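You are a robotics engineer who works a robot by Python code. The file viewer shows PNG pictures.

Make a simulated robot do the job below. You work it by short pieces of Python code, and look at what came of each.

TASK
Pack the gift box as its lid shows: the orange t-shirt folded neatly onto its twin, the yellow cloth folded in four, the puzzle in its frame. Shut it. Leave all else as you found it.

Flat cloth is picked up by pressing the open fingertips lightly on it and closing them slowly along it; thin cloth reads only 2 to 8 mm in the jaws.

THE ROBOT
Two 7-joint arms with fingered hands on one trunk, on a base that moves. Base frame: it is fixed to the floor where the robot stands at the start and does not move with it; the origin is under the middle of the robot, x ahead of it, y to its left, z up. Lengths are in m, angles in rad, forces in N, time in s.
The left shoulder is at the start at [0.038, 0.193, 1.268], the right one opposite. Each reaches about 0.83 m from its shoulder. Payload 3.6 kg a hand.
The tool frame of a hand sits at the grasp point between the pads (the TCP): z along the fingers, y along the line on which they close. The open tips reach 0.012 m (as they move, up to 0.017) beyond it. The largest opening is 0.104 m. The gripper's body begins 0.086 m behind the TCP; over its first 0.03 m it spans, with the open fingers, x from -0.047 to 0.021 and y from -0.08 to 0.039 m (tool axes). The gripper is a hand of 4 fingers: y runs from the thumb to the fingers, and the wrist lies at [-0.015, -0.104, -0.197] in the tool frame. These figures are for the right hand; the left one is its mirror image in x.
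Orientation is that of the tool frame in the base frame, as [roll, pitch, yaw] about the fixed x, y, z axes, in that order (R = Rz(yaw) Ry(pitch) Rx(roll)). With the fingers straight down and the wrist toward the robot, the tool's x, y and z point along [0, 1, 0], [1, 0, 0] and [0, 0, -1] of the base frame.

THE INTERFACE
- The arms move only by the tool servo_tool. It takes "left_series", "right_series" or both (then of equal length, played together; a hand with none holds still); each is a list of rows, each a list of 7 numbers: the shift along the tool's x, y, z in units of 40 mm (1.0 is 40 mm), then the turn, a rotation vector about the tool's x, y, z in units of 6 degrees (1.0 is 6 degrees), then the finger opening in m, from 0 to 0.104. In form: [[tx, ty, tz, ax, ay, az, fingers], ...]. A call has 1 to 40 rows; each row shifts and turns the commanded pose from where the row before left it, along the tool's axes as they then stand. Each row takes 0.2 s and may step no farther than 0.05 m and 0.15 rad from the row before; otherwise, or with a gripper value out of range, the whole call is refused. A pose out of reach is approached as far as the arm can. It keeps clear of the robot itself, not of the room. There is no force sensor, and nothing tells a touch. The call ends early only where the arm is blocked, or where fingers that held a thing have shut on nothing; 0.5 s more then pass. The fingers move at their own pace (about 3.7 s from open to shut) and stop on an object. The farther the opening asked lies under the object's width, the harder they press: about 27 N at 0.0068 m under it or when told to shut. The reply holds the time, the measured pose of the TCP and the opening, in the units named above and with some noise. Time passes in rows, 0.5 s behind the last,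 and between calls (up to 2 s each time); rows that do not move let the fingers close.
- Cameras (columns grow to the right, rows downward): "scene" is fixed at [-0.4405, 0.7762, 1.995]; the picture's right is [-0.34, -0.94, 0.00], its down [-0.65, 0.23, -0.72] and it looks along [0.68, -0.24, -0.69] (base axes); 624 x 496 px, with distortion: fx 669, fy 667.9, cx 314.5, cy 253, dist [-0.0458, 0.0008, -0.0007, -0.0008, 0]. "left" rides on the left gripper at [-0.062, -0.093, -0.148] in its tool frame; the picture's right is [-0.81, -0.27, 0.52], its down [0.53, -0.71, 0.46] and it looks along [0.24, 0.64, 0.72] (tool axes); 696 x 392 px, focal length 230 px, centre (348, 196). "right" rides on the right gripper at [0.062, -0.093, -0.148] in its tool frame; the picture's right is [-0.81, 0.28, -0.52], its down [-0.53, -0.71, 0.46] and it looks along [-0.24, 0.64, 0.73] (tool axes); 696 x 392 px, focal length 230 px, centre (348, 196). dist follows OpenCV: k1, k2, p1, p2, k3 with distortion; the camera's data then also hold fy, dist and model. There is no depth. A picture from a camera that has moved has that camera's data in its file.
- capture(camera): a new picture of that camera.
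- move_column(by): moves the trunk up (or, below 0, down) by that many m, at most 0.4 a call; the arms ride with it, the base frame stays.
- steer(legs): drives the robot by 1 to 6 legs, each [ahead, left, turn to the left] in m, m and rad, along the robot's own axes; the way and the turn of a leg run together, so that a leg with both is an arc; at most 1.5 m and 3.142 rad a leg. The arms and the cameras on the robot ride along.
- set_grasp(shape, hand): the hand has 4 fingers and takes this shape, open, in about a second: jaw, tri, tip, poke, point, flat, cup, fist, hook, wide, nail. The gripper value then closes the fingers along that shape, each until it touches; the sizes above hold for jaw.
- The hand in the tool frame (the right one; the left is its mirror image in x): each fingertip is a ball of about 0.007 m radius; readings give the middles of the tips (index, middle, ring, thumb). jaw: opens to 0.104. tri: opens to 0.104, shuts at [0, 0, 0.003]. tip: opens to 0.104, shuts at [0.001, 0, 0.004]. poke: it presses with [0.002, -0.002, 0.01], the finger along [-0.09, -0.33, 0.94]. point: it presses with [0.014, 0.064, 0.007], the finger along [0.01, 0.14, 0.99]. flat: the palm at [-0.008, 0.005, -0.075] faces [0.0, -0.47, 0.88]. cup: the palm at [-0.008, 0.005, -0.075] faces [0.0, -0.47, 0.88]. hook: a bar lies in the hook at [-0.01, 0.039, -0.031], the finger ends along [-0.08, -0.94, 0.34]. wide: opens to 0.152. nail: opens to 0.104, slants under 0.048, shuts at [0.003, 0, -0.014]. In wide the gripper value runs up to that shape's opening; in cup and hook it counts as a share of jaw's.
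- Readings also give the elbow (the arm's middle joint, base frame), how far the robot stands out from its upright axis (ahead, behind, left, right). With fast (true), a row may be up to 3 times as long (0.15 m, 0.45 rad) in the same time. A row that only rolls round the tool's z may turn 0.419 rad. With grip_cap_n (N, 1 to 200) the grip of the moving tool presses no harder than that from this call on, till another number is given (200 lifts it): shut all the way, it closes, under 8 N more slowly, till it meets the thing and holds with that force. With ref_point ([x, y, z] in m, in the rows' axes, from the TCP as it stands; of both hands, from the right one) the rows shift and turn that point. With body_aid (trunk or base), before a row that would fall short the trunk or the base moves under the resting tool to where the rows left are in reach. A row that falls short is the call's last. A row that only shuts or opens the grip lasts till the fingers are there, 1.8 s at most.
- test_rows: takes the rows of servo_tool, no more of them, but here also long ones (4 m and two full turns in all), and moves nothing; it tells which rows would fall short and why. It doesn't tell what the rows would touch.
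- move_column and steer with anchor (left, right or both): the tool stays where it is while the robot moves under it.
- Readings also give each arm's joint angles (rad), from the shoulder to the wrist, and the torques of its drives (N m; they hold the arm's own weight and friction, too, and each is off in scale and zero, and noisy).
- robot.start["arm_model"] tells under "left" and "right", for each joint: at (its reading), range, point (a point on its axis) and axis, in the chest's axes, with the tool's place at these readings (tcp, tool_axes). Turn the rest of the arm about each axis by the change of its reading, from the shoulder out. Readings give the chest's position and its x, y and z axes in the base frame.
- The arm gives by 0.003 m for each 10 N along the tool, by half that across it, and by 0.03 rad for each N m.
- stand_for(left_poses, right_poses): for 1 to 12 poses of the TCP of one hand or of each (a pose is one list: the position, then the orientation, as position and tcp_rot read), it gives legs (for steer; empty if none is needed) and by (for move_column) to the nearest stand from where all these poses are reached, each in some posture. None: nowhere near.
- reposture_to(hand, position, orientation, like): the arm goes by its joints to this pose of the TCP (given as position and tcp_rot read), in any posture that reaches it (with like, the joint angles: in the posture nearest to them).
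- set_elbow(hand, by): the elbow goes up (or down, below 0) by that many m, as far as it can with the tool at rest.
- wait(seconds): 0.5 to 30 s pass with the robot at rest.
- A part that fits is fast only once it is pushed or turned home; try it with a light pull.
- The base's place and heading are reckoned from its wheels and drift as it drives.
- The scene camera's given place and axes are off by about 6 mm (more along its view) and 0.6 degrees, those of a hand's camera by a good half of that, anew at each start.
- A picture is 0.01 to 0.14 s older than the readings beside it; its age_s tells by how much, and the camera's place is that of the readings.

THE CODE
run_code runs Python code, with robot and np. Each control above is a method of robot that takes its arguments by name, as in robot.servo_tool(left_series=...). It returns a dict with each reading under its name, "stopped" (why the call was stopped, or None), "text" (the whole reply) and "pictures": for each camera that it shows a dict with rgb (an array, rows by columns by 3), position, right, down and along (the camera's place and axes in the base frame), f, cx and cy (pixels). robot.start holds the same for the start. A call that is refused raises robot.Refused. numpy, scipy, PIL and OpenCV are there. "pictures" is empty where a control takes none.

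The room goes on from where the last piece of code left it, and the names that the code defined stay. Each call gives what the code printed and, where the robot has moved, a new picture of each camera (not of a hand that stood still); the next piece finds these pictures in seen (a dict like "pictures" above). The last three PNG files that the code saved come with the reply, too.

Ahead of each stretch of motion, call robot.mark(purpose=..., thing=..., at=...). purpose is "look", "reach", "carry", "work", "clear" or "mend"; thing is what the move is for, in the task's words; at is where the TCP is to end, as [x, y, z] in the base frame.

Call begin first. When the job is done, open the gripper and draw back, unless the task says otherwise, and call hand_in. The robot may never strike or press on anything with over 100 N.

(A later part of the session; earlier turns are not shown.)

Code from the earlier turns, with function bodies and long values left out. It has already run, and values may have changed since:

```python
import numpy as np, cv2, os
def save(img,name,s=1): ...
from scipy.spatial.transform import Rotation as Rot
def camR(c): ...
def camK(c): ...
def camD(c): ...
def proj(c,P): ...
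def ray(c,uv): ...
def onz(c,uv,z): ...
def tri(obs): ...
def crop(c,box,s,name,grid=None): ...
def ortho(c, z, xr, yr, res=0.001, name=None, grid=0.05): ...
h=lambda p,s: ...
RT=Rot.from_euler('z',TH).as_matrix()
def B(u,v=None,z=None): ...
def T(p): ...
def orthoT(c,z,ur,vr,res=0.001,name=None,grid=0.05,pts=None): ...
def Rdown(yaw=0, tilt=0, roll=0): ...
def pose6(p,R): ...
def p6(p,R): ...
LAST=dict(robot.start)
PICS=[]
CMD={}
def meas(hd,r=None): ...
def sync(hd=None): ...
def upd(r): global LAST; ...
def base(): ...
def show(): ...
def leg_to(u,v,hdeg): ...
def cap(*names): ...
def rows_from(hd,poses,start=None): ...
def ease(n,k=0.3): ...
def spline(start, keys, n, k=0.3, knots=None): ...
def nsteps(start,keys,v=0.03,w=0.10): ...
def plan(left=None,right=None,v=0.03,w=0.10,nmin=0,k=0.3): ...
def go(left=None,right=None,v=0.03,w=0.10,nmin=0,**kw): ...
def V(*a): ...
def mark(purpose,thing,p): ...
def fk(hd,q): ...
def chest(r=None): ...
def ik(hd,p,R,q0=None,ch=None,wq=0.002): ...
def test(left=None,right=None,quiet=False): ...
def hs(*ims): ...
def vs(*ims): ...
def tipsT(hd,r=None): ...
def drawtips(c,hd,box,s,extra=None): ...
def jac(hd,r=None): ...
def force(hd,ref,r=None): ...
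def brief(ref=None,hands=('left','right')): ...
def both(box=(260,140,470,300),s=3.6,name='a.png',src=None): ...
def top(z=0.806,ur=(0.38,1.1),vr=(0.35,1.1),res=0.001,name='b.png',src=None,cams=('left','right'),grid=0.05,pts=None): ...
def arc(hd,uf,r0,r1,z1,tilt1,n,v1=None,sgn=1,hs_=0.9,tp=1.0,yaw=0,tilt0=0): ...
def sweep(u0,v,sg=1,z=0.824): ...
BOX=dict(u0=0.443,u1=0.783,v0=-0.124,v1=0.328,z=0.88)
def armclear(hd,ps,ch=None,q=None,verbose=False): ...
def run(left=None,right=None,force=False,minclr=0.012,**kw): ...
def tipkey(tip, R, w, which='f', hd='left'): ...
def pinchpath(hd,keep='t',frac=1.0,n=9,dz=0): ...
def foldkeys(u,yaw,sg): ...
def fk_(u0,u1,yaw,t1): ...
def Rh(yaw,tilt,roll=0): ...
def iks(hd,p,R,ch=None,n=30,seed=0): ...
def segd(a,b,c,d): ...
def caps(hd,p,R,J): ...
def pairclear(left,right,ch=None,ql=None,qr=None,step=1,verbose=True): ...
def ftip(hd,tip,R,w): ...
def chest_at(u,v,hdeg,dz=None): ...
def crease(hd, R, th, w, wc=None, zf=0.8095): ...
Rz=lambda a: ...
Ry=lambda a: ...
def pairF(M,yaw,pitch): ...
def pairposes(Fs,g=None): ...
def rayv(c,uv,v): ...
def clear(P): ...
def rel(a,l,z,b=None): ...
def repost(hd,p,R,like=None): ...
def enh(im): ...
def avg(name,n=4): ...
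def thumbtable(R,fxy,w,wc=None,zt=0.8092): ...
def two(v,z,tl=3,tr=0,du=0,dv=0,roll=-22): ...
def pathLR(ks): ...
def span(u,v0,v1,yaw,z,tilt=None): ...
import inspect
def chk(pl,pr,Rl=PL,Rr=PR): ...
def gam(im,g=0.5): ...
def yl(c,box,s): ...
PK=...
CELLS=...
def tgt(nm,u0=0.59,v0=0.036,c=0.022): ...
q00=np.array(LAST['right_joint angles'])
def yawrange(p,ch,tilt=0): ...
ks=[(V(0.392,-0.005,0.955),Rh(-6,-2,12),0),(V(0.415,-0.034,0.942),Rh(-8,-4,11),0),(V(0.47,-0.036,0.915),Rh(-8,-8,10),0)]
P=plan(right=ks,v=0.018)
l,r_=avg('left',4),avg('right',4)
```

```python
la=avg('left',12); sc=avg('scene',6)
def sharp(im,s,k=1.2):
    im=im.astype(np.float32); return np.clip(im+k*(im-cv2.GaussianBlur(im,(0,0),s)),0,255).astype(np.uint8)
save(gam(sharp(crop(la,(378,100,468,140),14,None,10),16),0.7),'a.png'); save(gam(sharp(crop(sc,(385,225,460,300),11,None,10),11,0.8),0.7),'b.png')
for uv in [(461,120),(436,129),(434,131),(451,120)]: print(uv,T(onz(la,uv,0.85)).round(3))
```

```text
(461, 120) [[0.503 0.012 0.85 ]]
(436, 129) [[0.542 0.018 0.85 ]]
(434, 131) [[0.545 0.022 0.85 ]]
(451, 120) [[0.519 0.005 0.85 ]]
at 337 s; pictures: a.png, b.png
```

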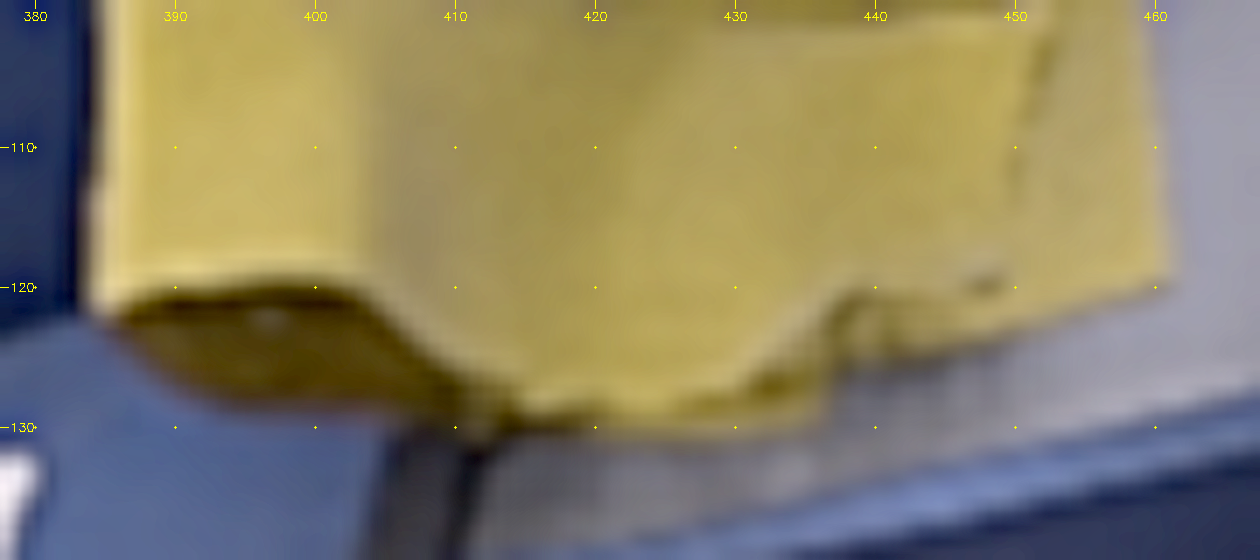

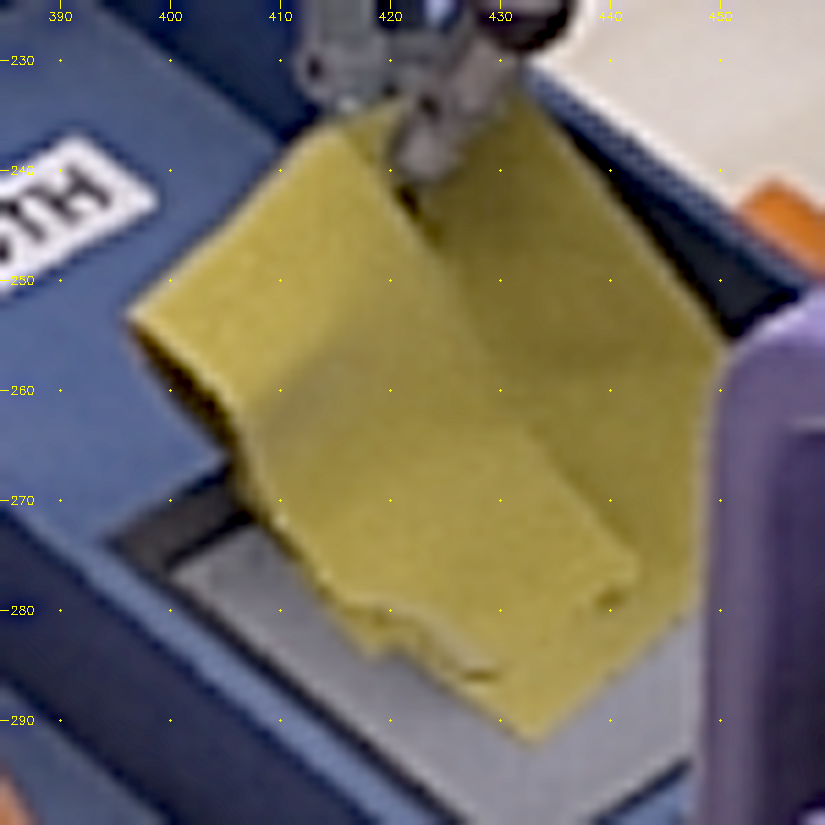

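```python
RL=Rh(-78,28,0)
kl=[(V(0.548,0.20,0.955),Rh(-66,20,0),0.016),(V(0.565,0.105,0.915),RL,0.014)]
P=plan(left=kl,v=0.025)
print(armclear('left',P['left'][::3]+[P['left'][-1]],verbose=True))
print(pairclear(P['left'],[CMD['right']]*len(P['left']),step=3,verbose=False)[0])
mark('look','yellow cloth',kl[-1][0])
run(**P)
brief(); 
la=avg('left',8)
uv=proj(la,B(V(0.54,0.0,0.855)))[0].astype(int); print(uv,T(la['position']))
save(gam(sharp(crop(la,(uv[0]-85,uv[1]-60,uv[0]+55,uv[1]+40),9,None,10),10,0.9),0.7),'a.png')
```

```text
left [0.532 0.288 0.979] q [ 0.32  1.41 -0.08  2.12  1.78 -0.78 -0.59] e 0.0000 elb [0.207 0.54  1.172] clr 0.195 5
left [0.542 0.233 0.965] q [ 0.55  1.17 -0.27  2.1   1.69 -0.88 -0.65] e 0.0000 elb [0.229 0.516 1.102] clr 0.167 5
left [0.554 0.165 0.942] q [ 0.67  0.93 -0.41  2.    1.67 -0.94 -0.8 ] e 0.0000 elb [0.261 0.475 1.045] clr 0.131 5
left [0.564 0.111 0.918] q [ 0.74  0.75 -0.51  1.86  1.68 -0.98 -0.96] e 0.0000 elb [0.287 0.433 1.01 ] clr 0.096 5
left [0.565 0.105 0.915] q [ 0.75  0.73 -0.52  1.84  1.69 -0.98 -0.98] e 0.0000 elb [0.29  0.428 1.007] clr 0.092 5
((np.float64(0.092), 5, array([0.565, 0.105, 0.915])), np.float64(0.0))
0.104
left [0.5654 0.1044 0.9146] err [ 0.4 -0.6 -0.4] w 0.0144 F  tipz [0.9111 0.91   0.9141 0.8979]
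right [ 0.6039 -0.043   0.9155] err [ 0.7 -0.1 -0.3] w 0.0038 F  tipz [0.9038 0.9012 0.9017 0.9085]
[408 207] [0.473  0.24   1.0021]
at 340 s; pictures: scene, left, a.png
```

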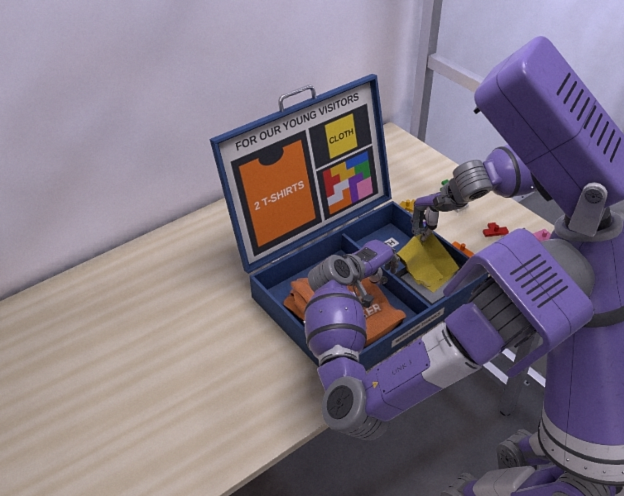

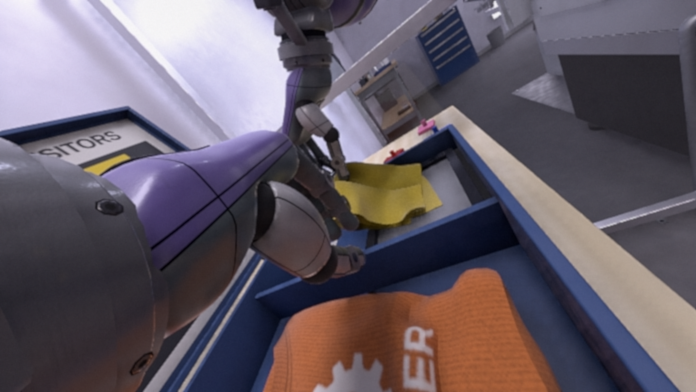

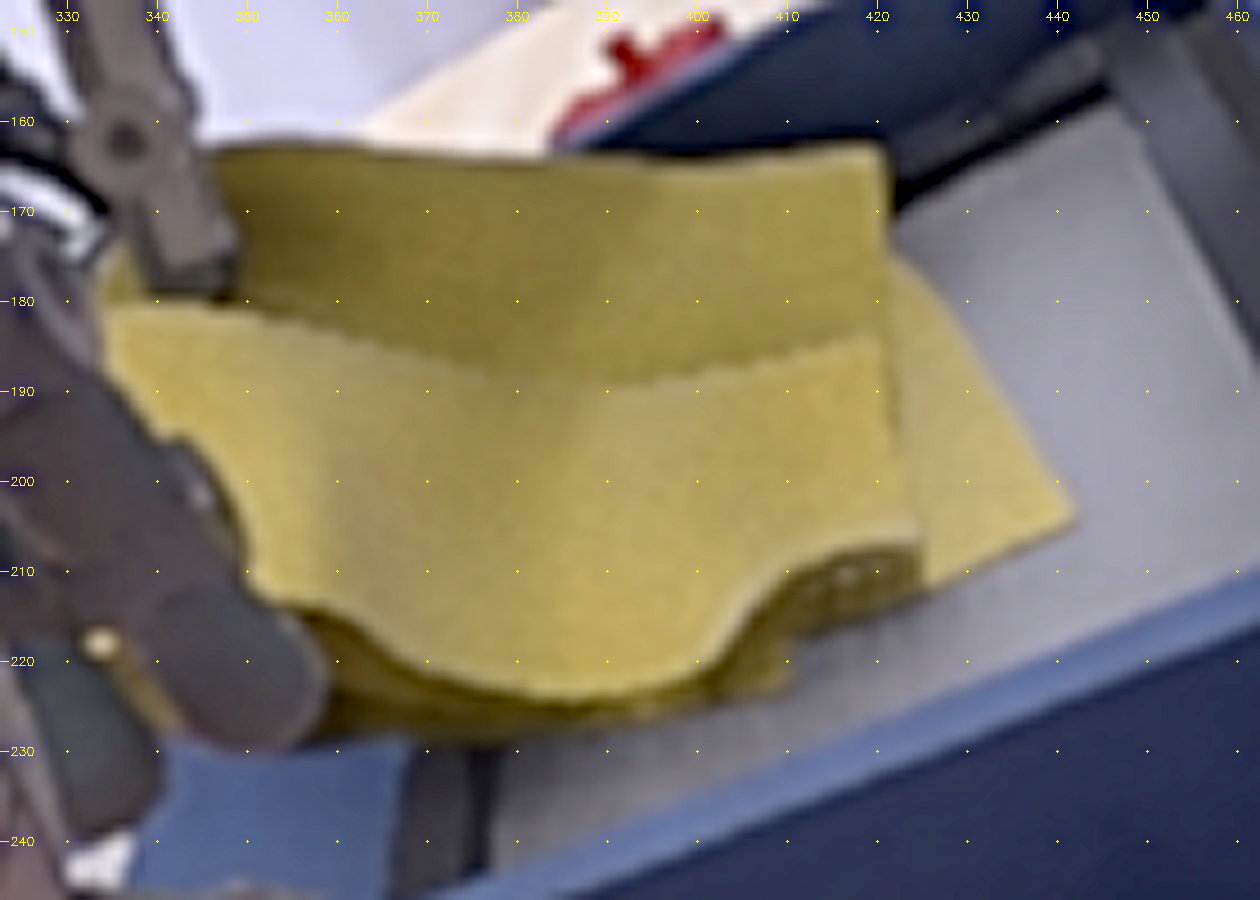

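```python
ks=[(V(0.645,-0.040,0.895),Rh(-9,-15,10),0),(V(0.690,-0.037,0.878),Rh(-9,-20,9),0),(V(0.722,-0.035,0.868),Rh(-9,-16,8),0)]
P=plan(right=ks,v=0.014)
print(armclear('right',P['right'][-1:],verbose=True),pairclear([CMD['left']]*len(P['right']),P['right'],step=3,verbose=False)[0])
mark('carry','yellow cloth',V(0.735,-0.035,0.845))
run(**P); brief(None,('right',))
la,ra=avg('left',4),avg('right',4)
save(hs(gam(crop(la,(260,120,420,270),5,None,10),0.7),gam(crop(ra,(200,130,400,392),3.2,None,10),0.7)),'a.png')
save(orthoT(ra,0.82,(0.56,0.82),(-0.16,0.10),0.0005,grid=0.02),'b.png')
```

```text
right [ 0.722 -0.035  0.868] q [ 1.58  0.44 -1.4   1.28  0.98 -1.18  1.11] e 0.0000 elb [ 0.454 -0.26   1.12 ] clr 0.088 5
((np.float64(0.088), 5, array([ 0.722, -0.035,  0.868])), np.float64(0.0)) 0.102
right [ 0.7227 -0.035   0.8674] err [ 0.7 -0.  -0.6] w 0.0038 F  tipz [0.8539 0.8522 0.8539 0.8607]
at 343 s; pictures: scene, right, a.png, b.png
```

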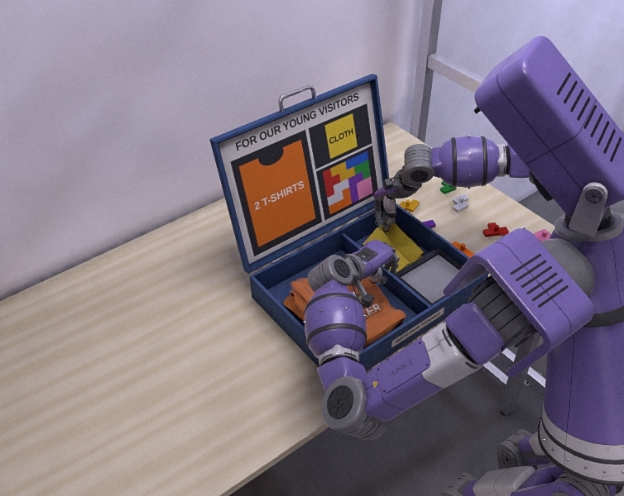

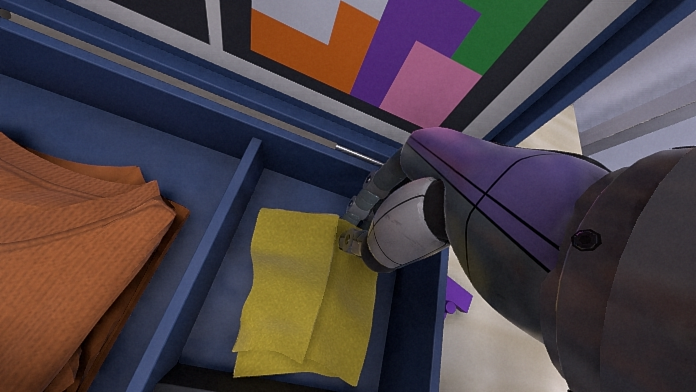

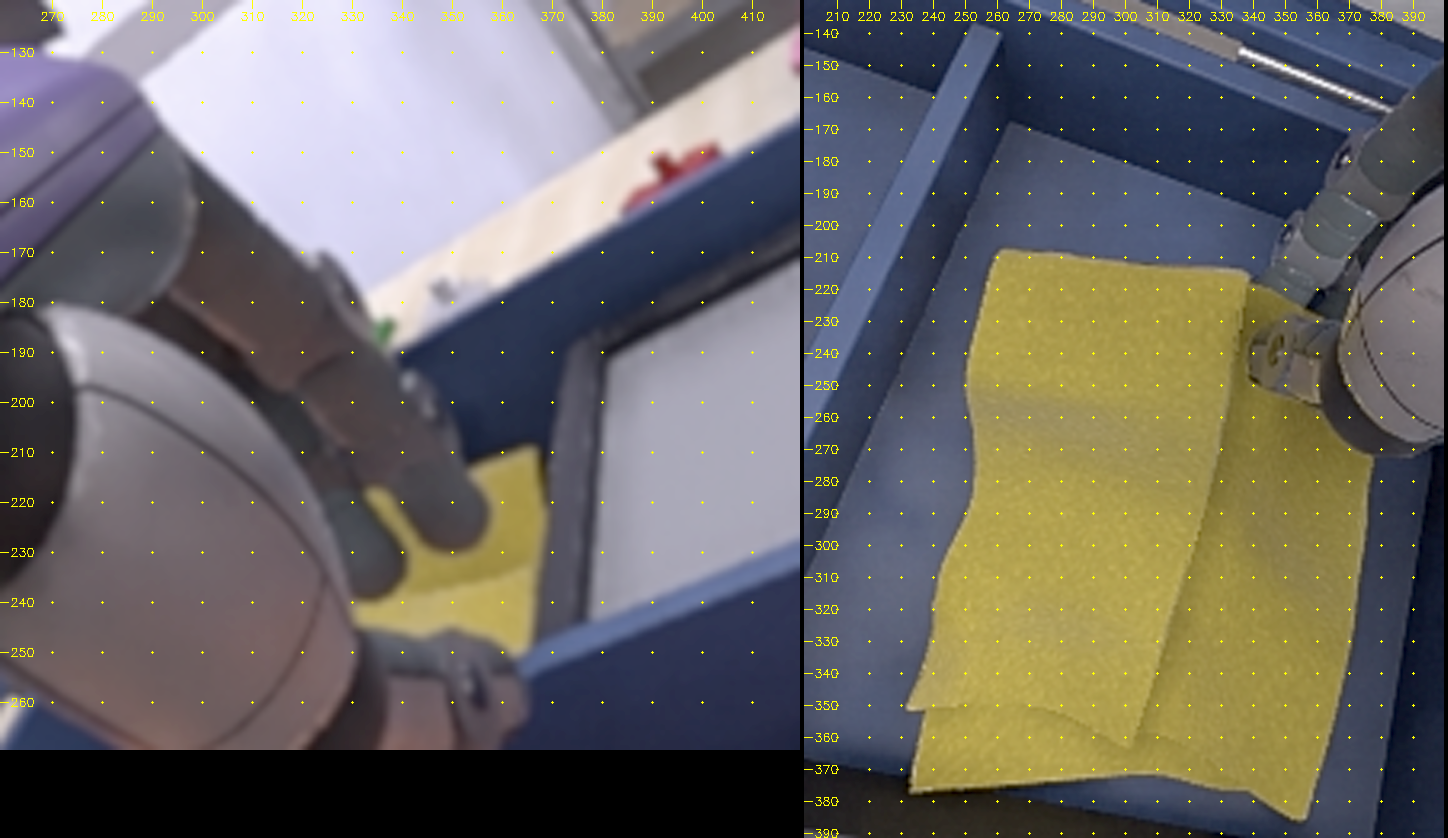

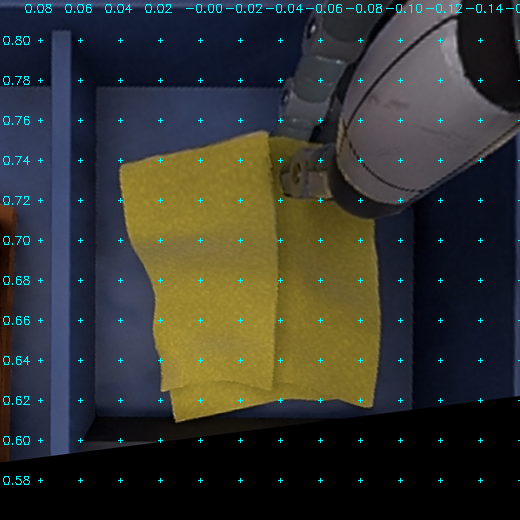

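```python
ks=[(V(0.732,-0.034,0.852),Rh(-10,-8,7),0),(V(0.737,-0.033,0.834),Rh(-10,1,6),0)]
ref=LAST
go(right=ks,v=0.009,w=0.06); brief(ref,('right',))
ra=avg('right',4); sc=avg('scene',4)
save(hs(gam(crop(sc,(360,195,440,280),9,None,10),0.7),gam(crop(ra,(180,130,400,392),3.0,None,10),0.7)),'a.png')
save(orthoT(ra,0.815,(0.56,0.82),(-0.16,0.10),0.0005,grid=0.02),'b.png')
```

```text
right [ 0.737  -0.0324  0.8335] err [-0.   0.6 -0.5] w 0.0026 F [-1.3 -1.1  0.9] tipz [0.8238 0.8216 0.8223 0.826 ]
at 345 s; pictures: scene, right, a.png, b.png
```

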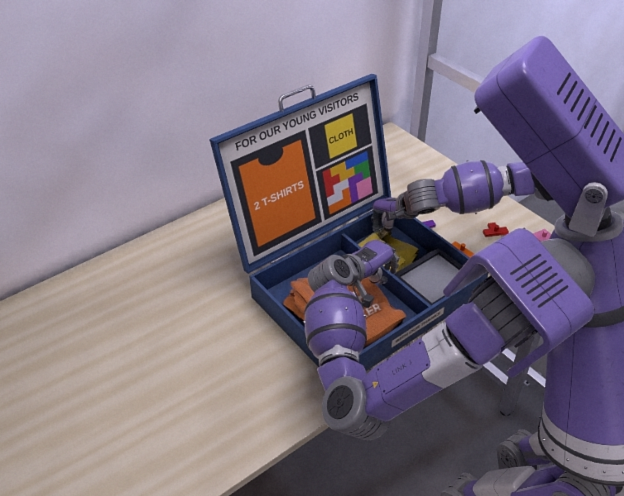

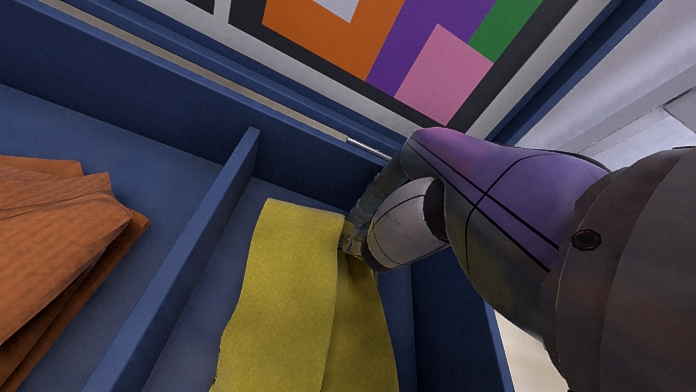

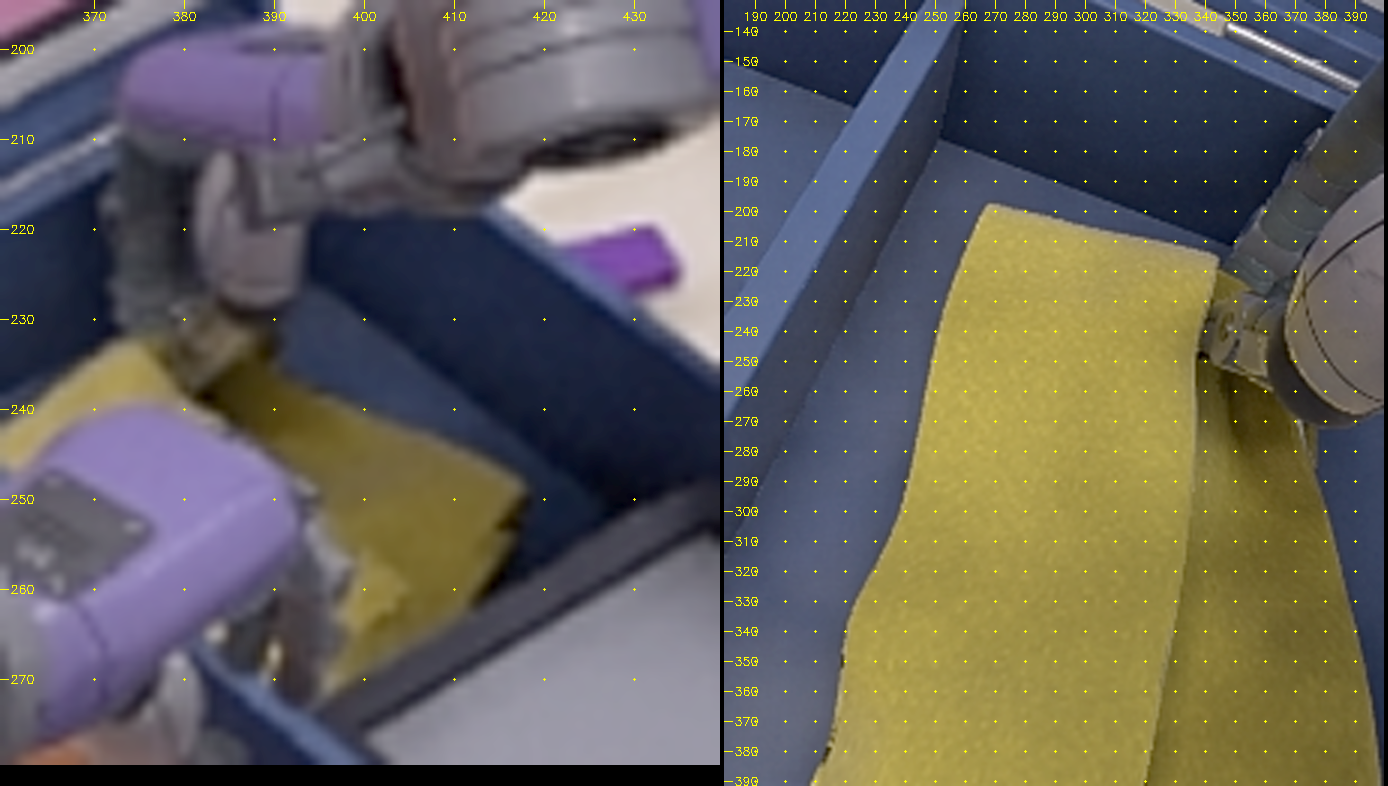

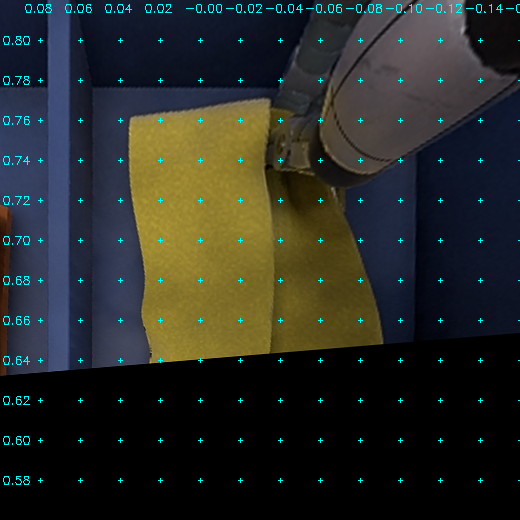

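```python
R0_=CMD['right'][1]
Rp=[(V(0.737-0.002*i,-0.033,0.834),R0_,0.012+0.003*i) for i in range(1,6)]+[(V(0.727,-0.033,0.836),R0_,0.027)]
Rp+=spline(Rp[-1],[(V(0.725,-0.035,0.865),Rh(-9,0,5),0.027),(V(0.705,-0.07,0.925),Rh(-5,-3,2),0.027)],8)
Lp=spline(CMD['left'],[(V(0.56,0.135,0.95),Rh(-72,20,0),0.014),(V(0.555,0.16,0.975),Rh(-66,12,0),0.014)],len(Rp))
mark('clear','yellow cloth',Rp[-1][0])
run(left=Lp,right=Rp)
la,ra,sc=avg('left',4),avg('right',5),avg('scene',4)
save(hs(gam(crop(sc,(350,205,440,290),9,None,10),0.7),gam(crop(ra,(190,160,380,360),3.8,None,10),0.7)),'a.png')
top(0.818,(0.56,0.82),(-0.16,0.10),0.0005,'b.png',src={'left':la,'right':ra},grid=0.02)
```

```text
at 348 s; pictures: scene, right, left, a.png, b.png
```

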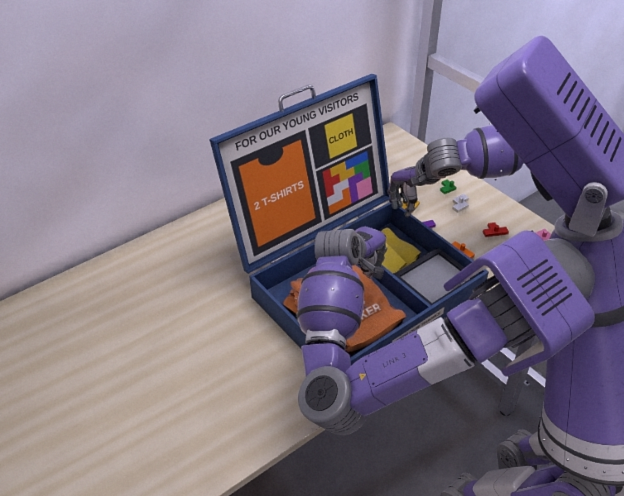

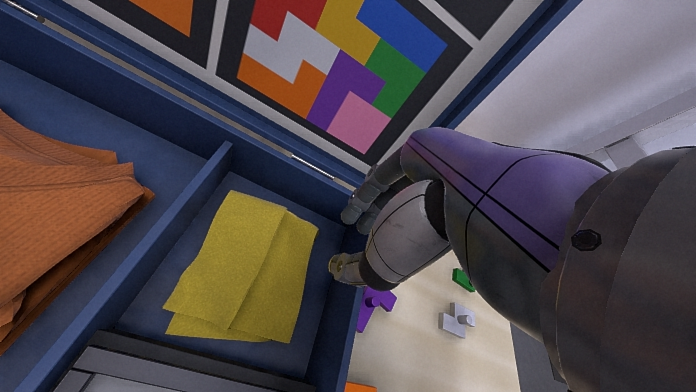

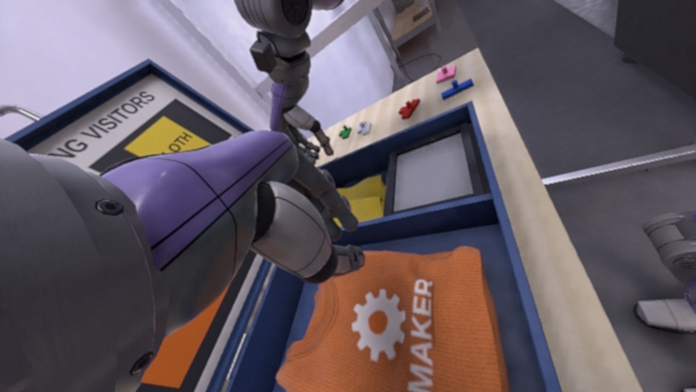

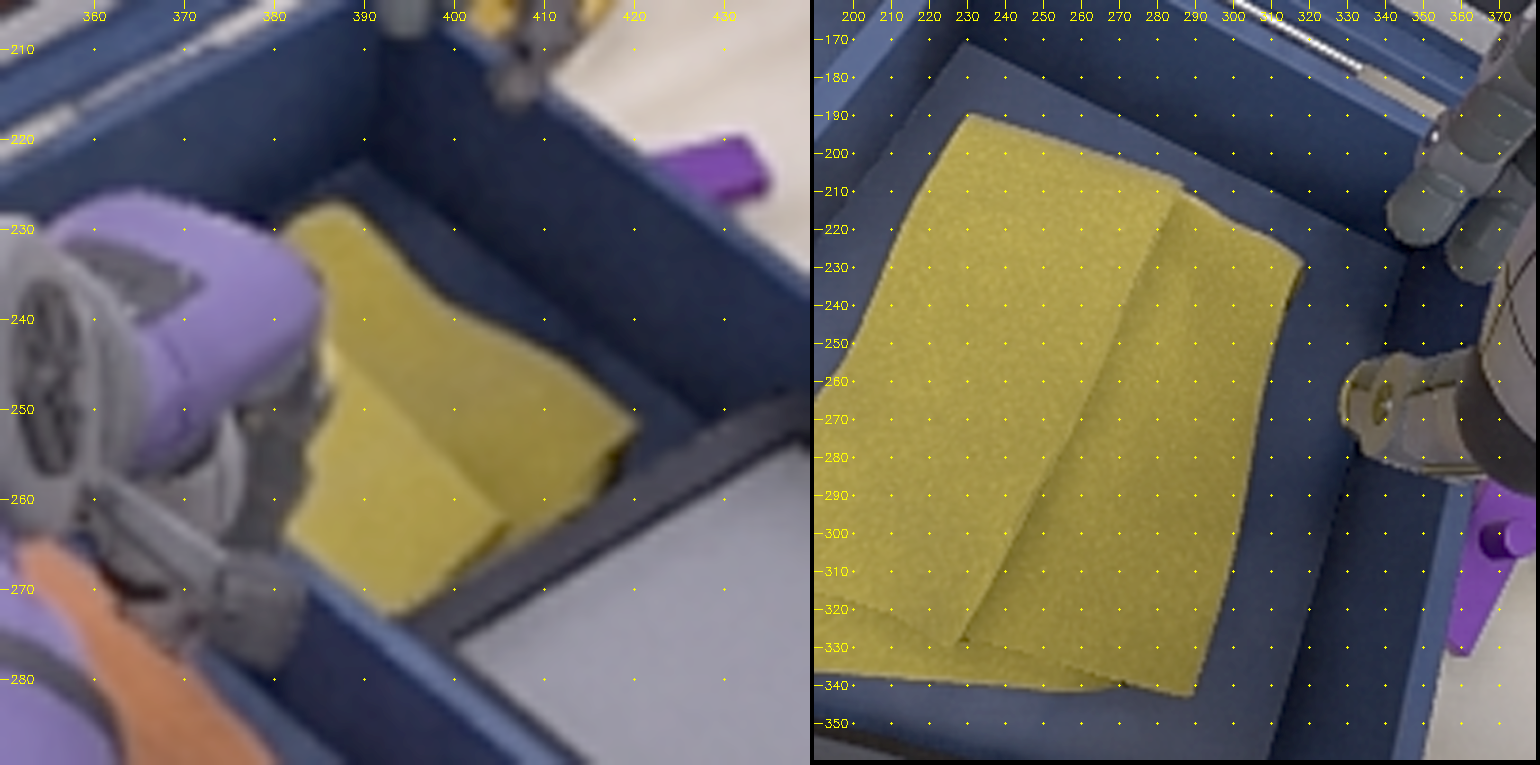

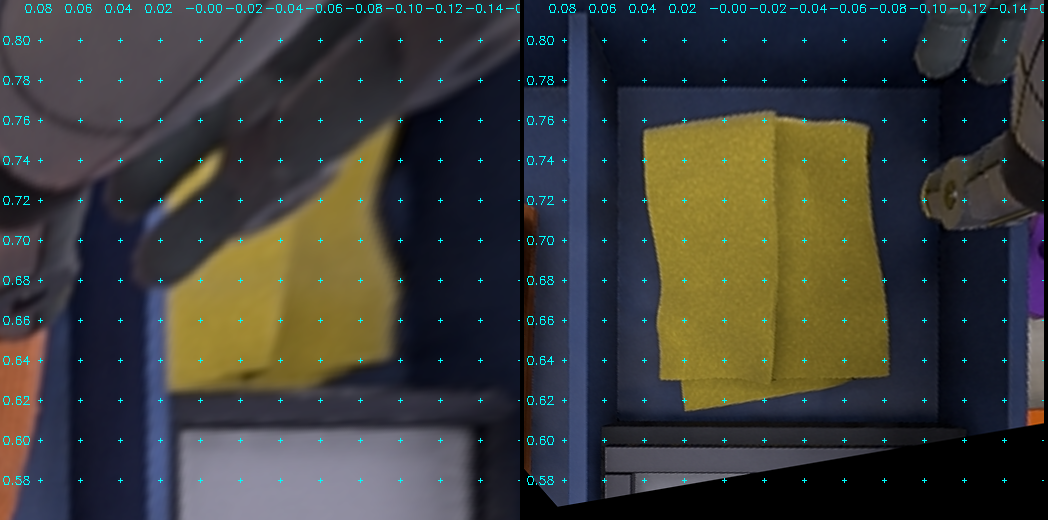

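```python
IB=[i for i,(n,c,L) in enumerate(PICS) if n=='right' and L['t']>336.5]
print(IB,{k:v for k,v in ra.items() if k!='rgb'})
VIEWS=[ra]
mark('reach','red puzzle piece',V(0.59,-0.31,0.86))
upd(robot.set_grasp(shape='tri',hand='right')); print(LAST['right_fingertips'],LAST['right_width'])
CMD['right'][2]=0.104
P=plan(right=[(V(0.64,-0.10,0.93),Rh(5,0,0),0.07),(V(0.565,-0.135,0.925),Rh(15,0,0),0.03)],v=0.022,nmin=10)
print(armclear('right',P['right'][-1:],verbose=True))
run(**P)
print(LAST['right_fingertips'],LAST['right_width'])
ra=avg('right',8); VIEWS.append(ra)
save(crop(ra,(150,110,450,350),4,None,20),'a.png')
```

```text
[301, 302, 303, 304, 335, 336, 337, 338, 339, 340, 341, 342, 351, 352, 353, 354, 355] {'position': array([0.5981, 0.1852, 1.079 ]), 'right': array([ 0.4751, -0.7419,  0.4731]), 'down': array([-0.605 , -0.6658, -0.4366]), 'along': array([ 0.6389, -0.0787, -0.7652]), 'f': 229.9, 'cx': 348.0, 'cy': 196.0, 'age_s': 0.046}
[[0.0084, 0.056, 0.0041], [-0.0094, 0.058, 0.0045], [-0.0248, -0.0088, -0.0522], [-0.0004, -0.059, 0.0018]] 0.097
right [ 0.565 -0.135  0.925] q [ 1.6   1.14 -1.55  2.27  0.69 -1.06  1.07] e 0.0000 elb [ 0.326 -0.424  1.171] clr 0.043 0
((np.float64(0.043), 0, array([ 0.565, -0.135,  0.925])), np.float64(0.0))
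[[0.0081, 0.0226, 0.0039], [-0.0095, 0.0234, 0.0041], [-0.0246, -0.0066, -0.0544], [0.0003, -0.0227, 0.0032]] 0.0323
at 352 s; pictures: scene, right, a.png
```

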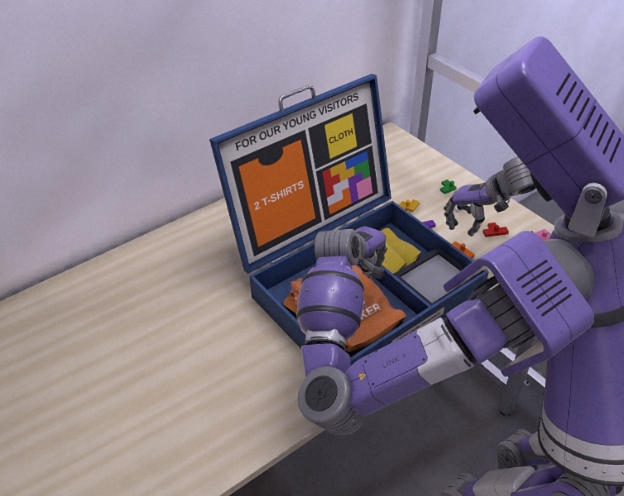

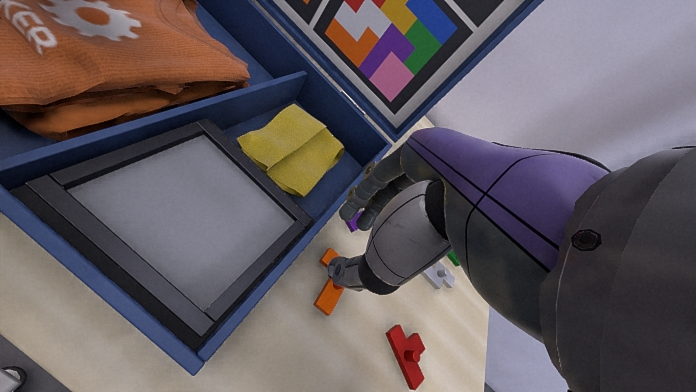

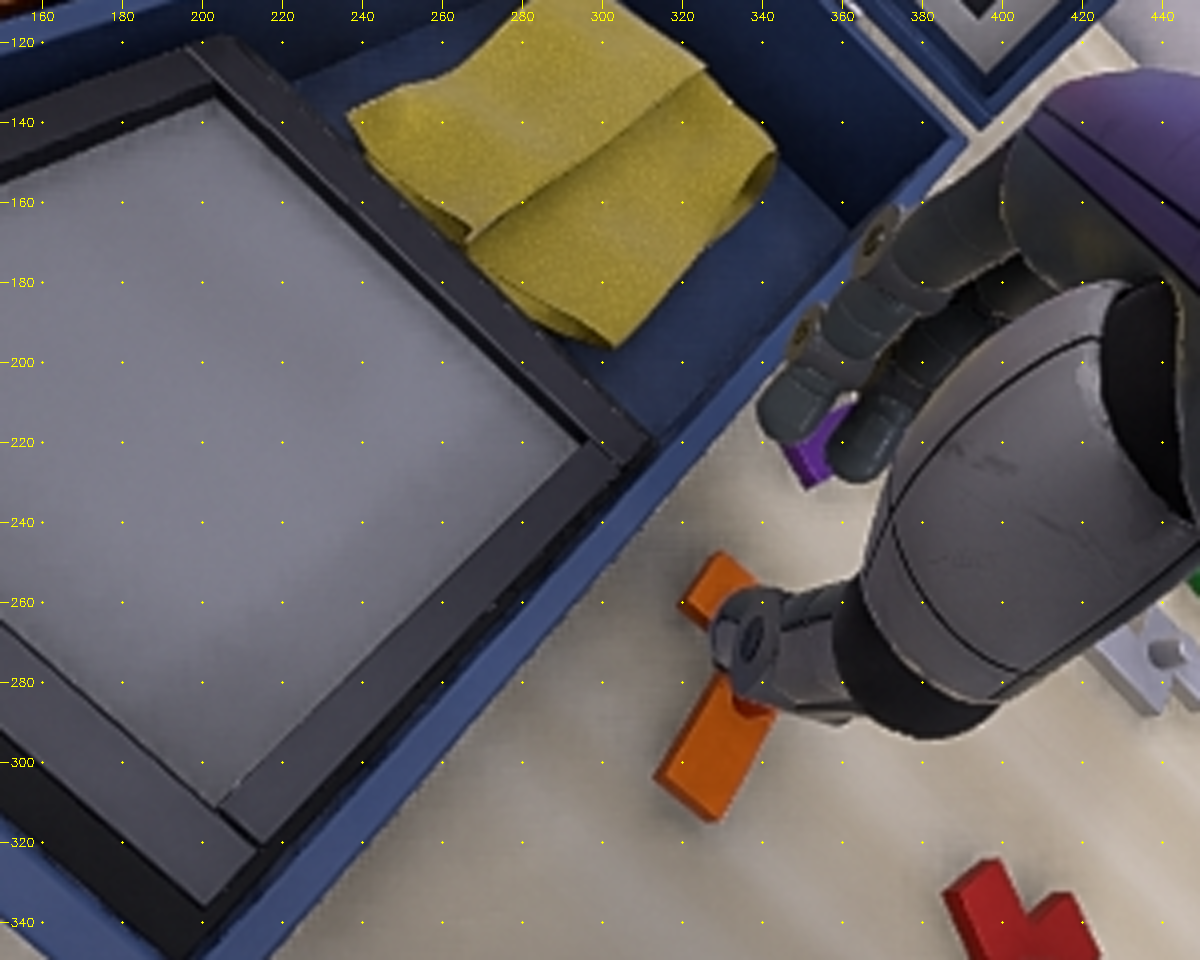

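```python
print(T(LAST['right_elbow']),LAST['stands out'],LAST['right_joint angles'],base())
sc=avg('scene',3)
save(gam(crop(ra,(0,100,340,392),4,None,20),0.6),'a.png')
c330=[c for n,c,L in PICS if n=='right' and 331<L['t']<333][0]
save(hs(crop(c330,(480,0,696,200),3.5,None,20),crop(sc,(400,0,624,220),3.2,None,20)),'b.png')
```

```text
[ 0.3257 -0.4249  1.169 ] [0.5, 0.26, 0.51, 0.53] [1.595, 1.138, -1.541, 2.271, 0.688, -1.065, 1.072] [ 0.1221  0.0394 -0.3821]
at 352 s; pictures: a.png, b.png
```

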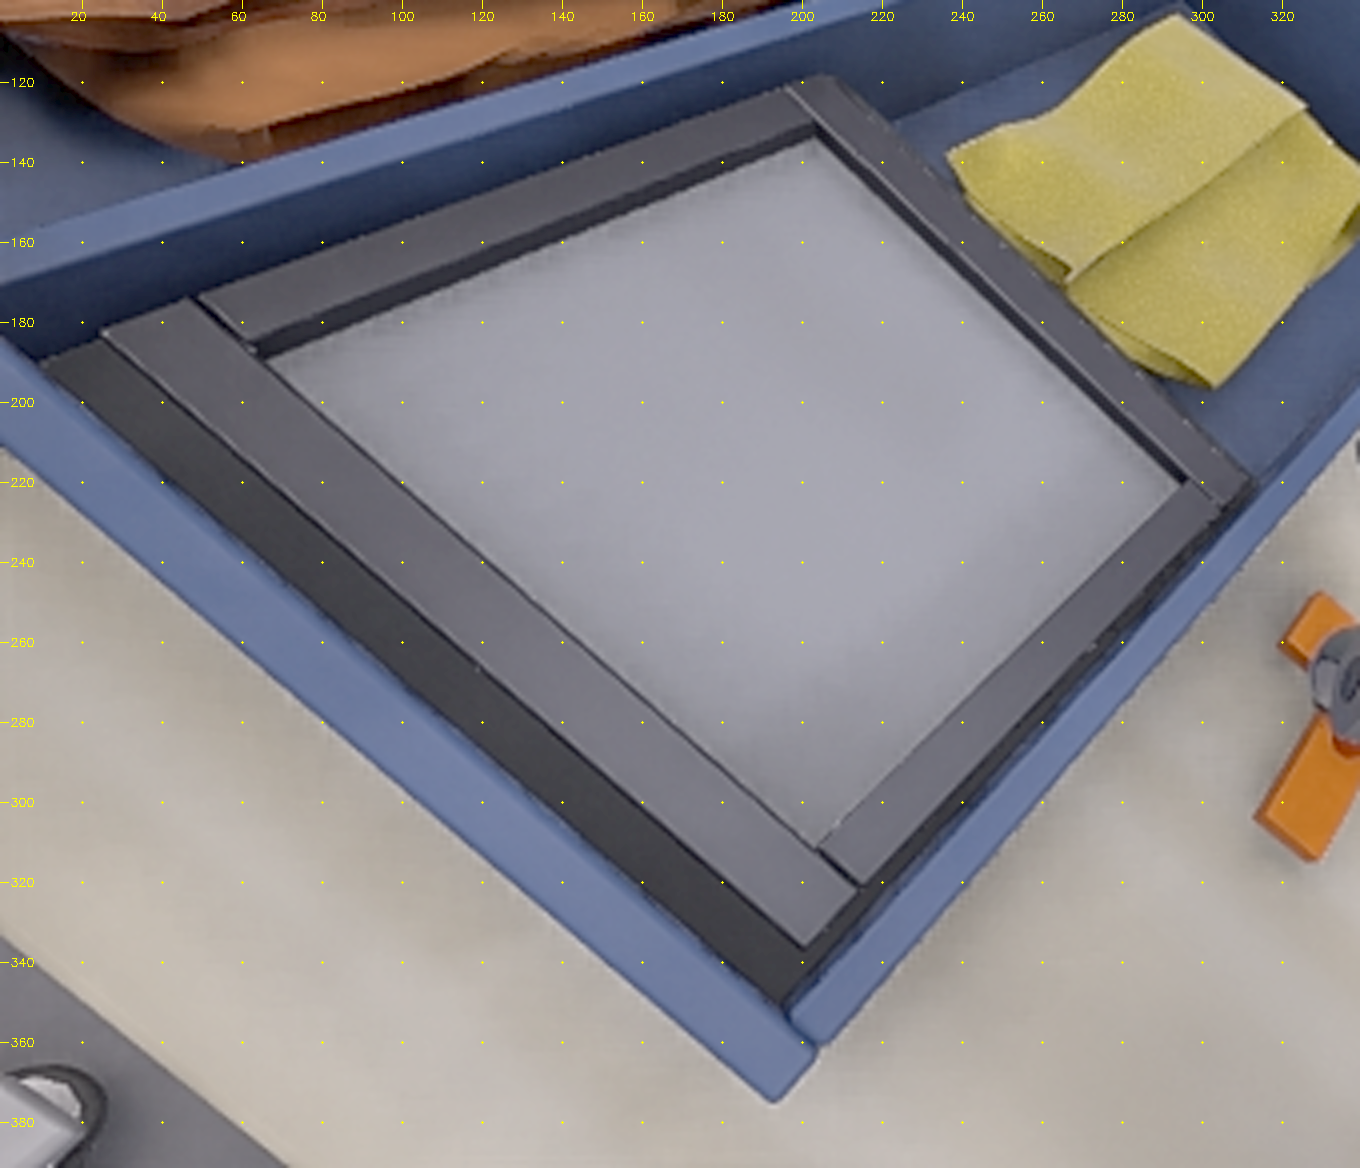

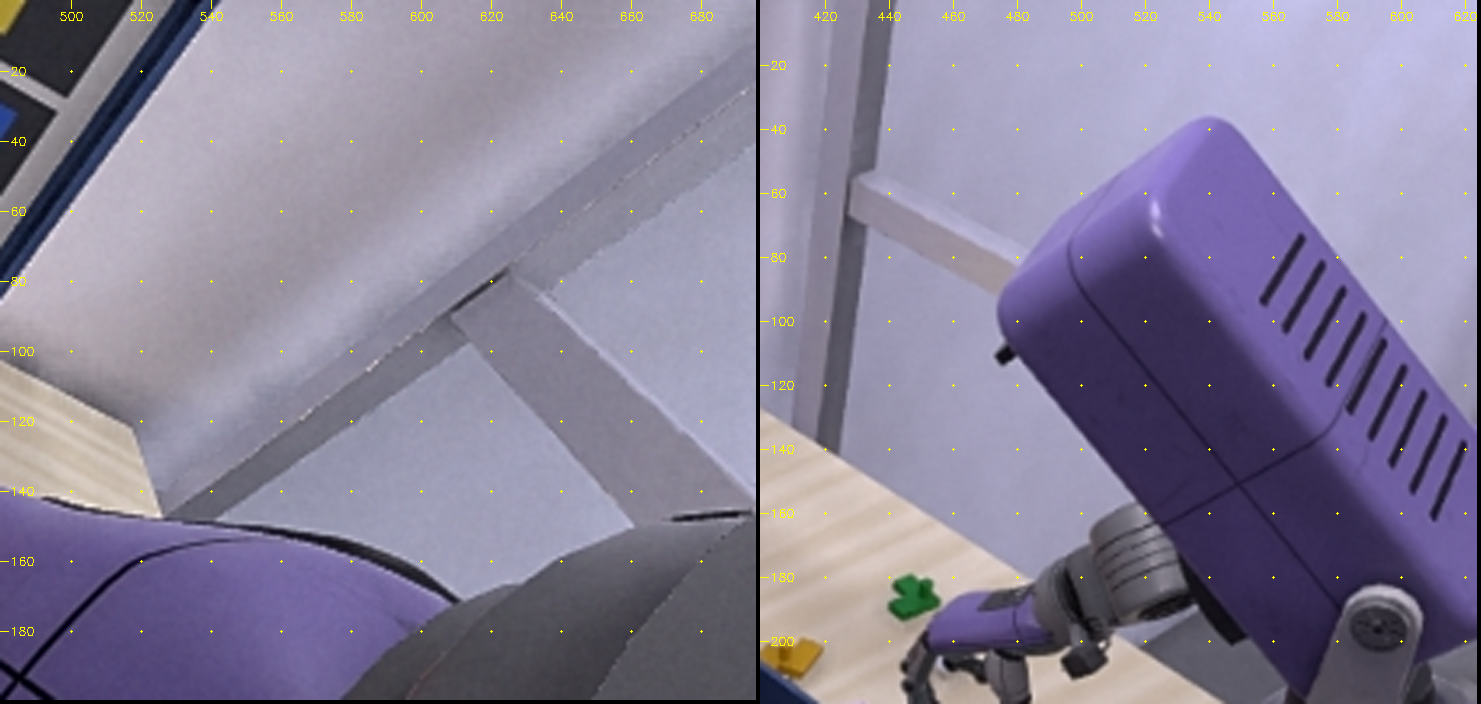

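```python
for a,b in [((608,89),(428,66)),((625,78),(429,56.5))]:
    p,e=tri([(c330,a),(sc,b)]); print('rail',T(p),e.round(1))
# rail line in an unobstructed scene picture
so=[c for n,c,L in PICS if n=='scene' and 320<L['t']<322][0]
save(crop(so,(420,40,624,200),5,None,20),'a.png')
def mean_pics(idx):
    c=dict(PICS[idx[-1]][1]); c['rgb']=np.mean([PICS[i][1]['rgb'] for i in idx],0).round().astype(np.uint8)
    for k in ('position','right','down','along'): c[k]=np.mean([PICS[i][1][k] for i in idx],0)
    return c
G={}
for i,(n,c,L) in enumerate(PICS):
    if n=='right' and L['t']>336.5: G.setdefault(L['t'],[]).append(i)
VW=[mean_pics(v) for v in G.values()]
for t,v in G.items():
    print(t,len(v),np.std([PICS[i][1]['position'] for i in v],0)*1000,np.std([PICS[i][1]['along'] for i in v],0)*1000)
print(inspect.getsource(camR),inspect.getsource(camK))
```

```text
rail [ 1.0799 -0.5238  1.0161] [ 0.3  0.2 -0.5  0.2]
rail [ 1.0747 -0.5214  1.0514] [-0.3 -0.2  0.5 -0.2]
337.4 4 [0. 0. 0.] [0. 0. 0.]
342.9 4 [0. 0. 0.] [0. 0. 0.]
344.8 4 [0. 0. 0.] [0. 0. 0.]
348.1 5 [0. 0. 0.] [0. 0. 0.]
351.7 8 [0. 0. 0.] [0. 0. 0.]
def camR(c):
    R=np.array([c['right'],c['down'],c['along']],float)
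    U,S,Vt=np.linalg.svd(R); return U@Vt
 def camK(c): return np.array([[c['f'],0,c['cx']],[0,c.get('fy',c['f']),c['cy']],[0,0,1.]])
at 352 s; pictures: a.png
```

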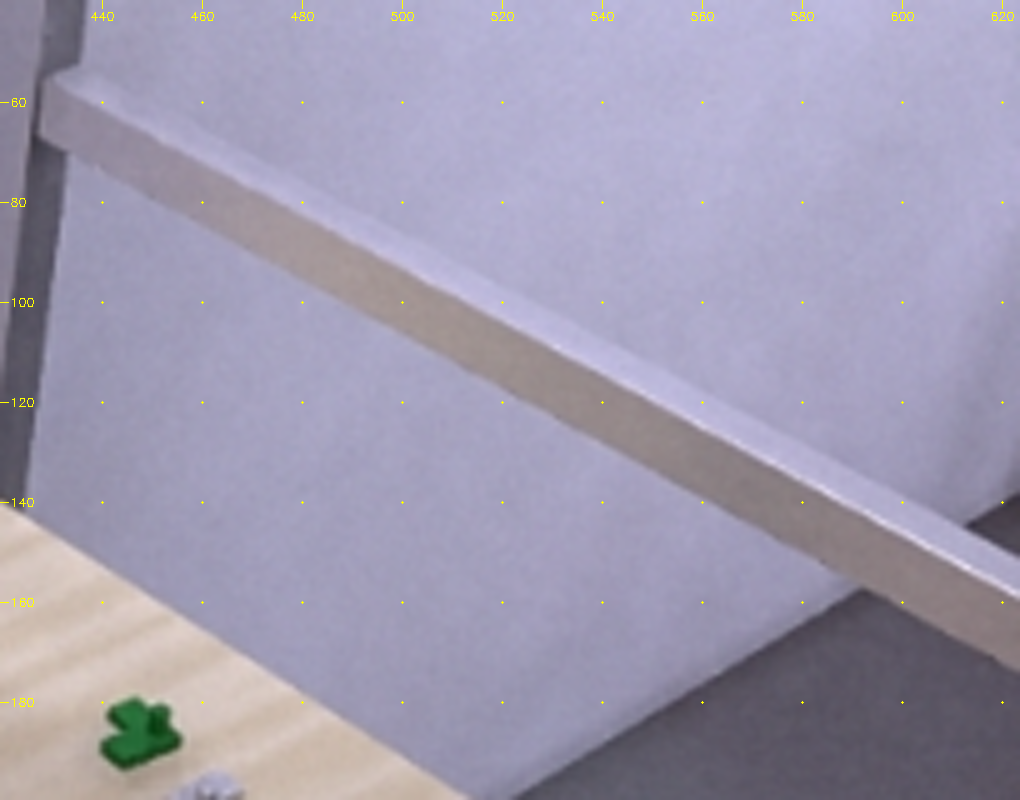

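```python
from scipy.ndimage import map_coordinates, gaussian_filter
MOUNT=np.zeros(6)   # correction of the right camera, in its own axes: shift (m), turn (rad)
def camT(c,m=None):
    m=MOUNT if m is None else m
    Rc=camR(c)@RT; p=T(c['position'])+m[:3]@Rc
    return p,Rot.from_rotvec(m[3:]).as_matrix().T@Rc
def pj(c,P,m=None,dp=None):
    p,Rc=camT(c,m)
    if dp is not None: p=p+dp[:3]; Rc=Rc@Rot.from_rotvec(dp[3:]).as_matrix().T
    Q=(np.atleast_2d(P)-p)@Rc.T
    return np.stack([c['f']*Q[:,0]/Q[:,2]+c['cx'],c['f']*Q[:,1]/Q[:,2]+c['cy']],1)
def bp(c,uv,z,m=None):
    p,Rc=camT(c,m); uv=np.atleast_2d(np.array(uv,float)); d=np.c_[(uv[:,0]-c['cx'])/c['f'],(uv[:,1]-c['cy'])/c['f'],np.ones(len(uv))]@Rc
    return p+d*((z-p[2])/d[:,2])[:,None]
def orthoM(c,z,ur,vr,res=0.0003,polys=(),g=0.7,grid=0.02):
    xs=np.arange(ur[1],ur[0],-res); ys=np.arange(vr[1],vr[0],-res); X,Y=np.meshgrid(xs,ys,indexing='ij')
    uv=pj(c,np.stack([X.ravel(),Y.ravel(),np.full(X.size,z)],1)).astype(np.float32)
    im=gam(cv2.remap(c['rgb'],uv[:,0].reshape(X.shape),uv[:,1].reshape(X.shape),cv2.INTER_CUBIC),g)
    for pl in polys:
        q=np.array([[(vr[1]-p[1])/res,(ur[1]-p[0])/res] for p in pl]); cv2.polylines(im,[np.round(q*16).astype(np.int32)],True,(0,255,255),1,cv2.LINE_AA,4)
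    if grid:
        for x in np.arange(np.ceil(ur[0]/grid)*grid,ur[1],grid): cv2.putText(im,'-%.2f'%x,(0,int((ur[1]-x)/res)+4),0,.4,(0,255,255),1)
        for y in np.arange(np.ceil(vr[0]/grid)*grid,vr[1],grid): cv2.putText(im,'|%.2f'%y,(int((vr[1]-y)/res)-2,12),0,.4,(0,255,255),1)
    return im
save(hs(*[orthoM(c,0.853,(0.44,0.63),(-0.135,0.07),0.0004,g=0.55) for c in (VW[0],VW[3],VW[4])]),'a.png')
print(bp(VW[4],[(203.5,130),(296,219.5),(203.5,312),(63,186)],0.853))
```

```text
[[ 0.5899  0.0386  0.853 ]
 [ 0.5883 -0.0947  0.853 ]
 [ 0.478  -0.0952  0.853 ]
 [ 0.4792  0.0378  0.853 ]]
at 352 s; pictures: a.png
```

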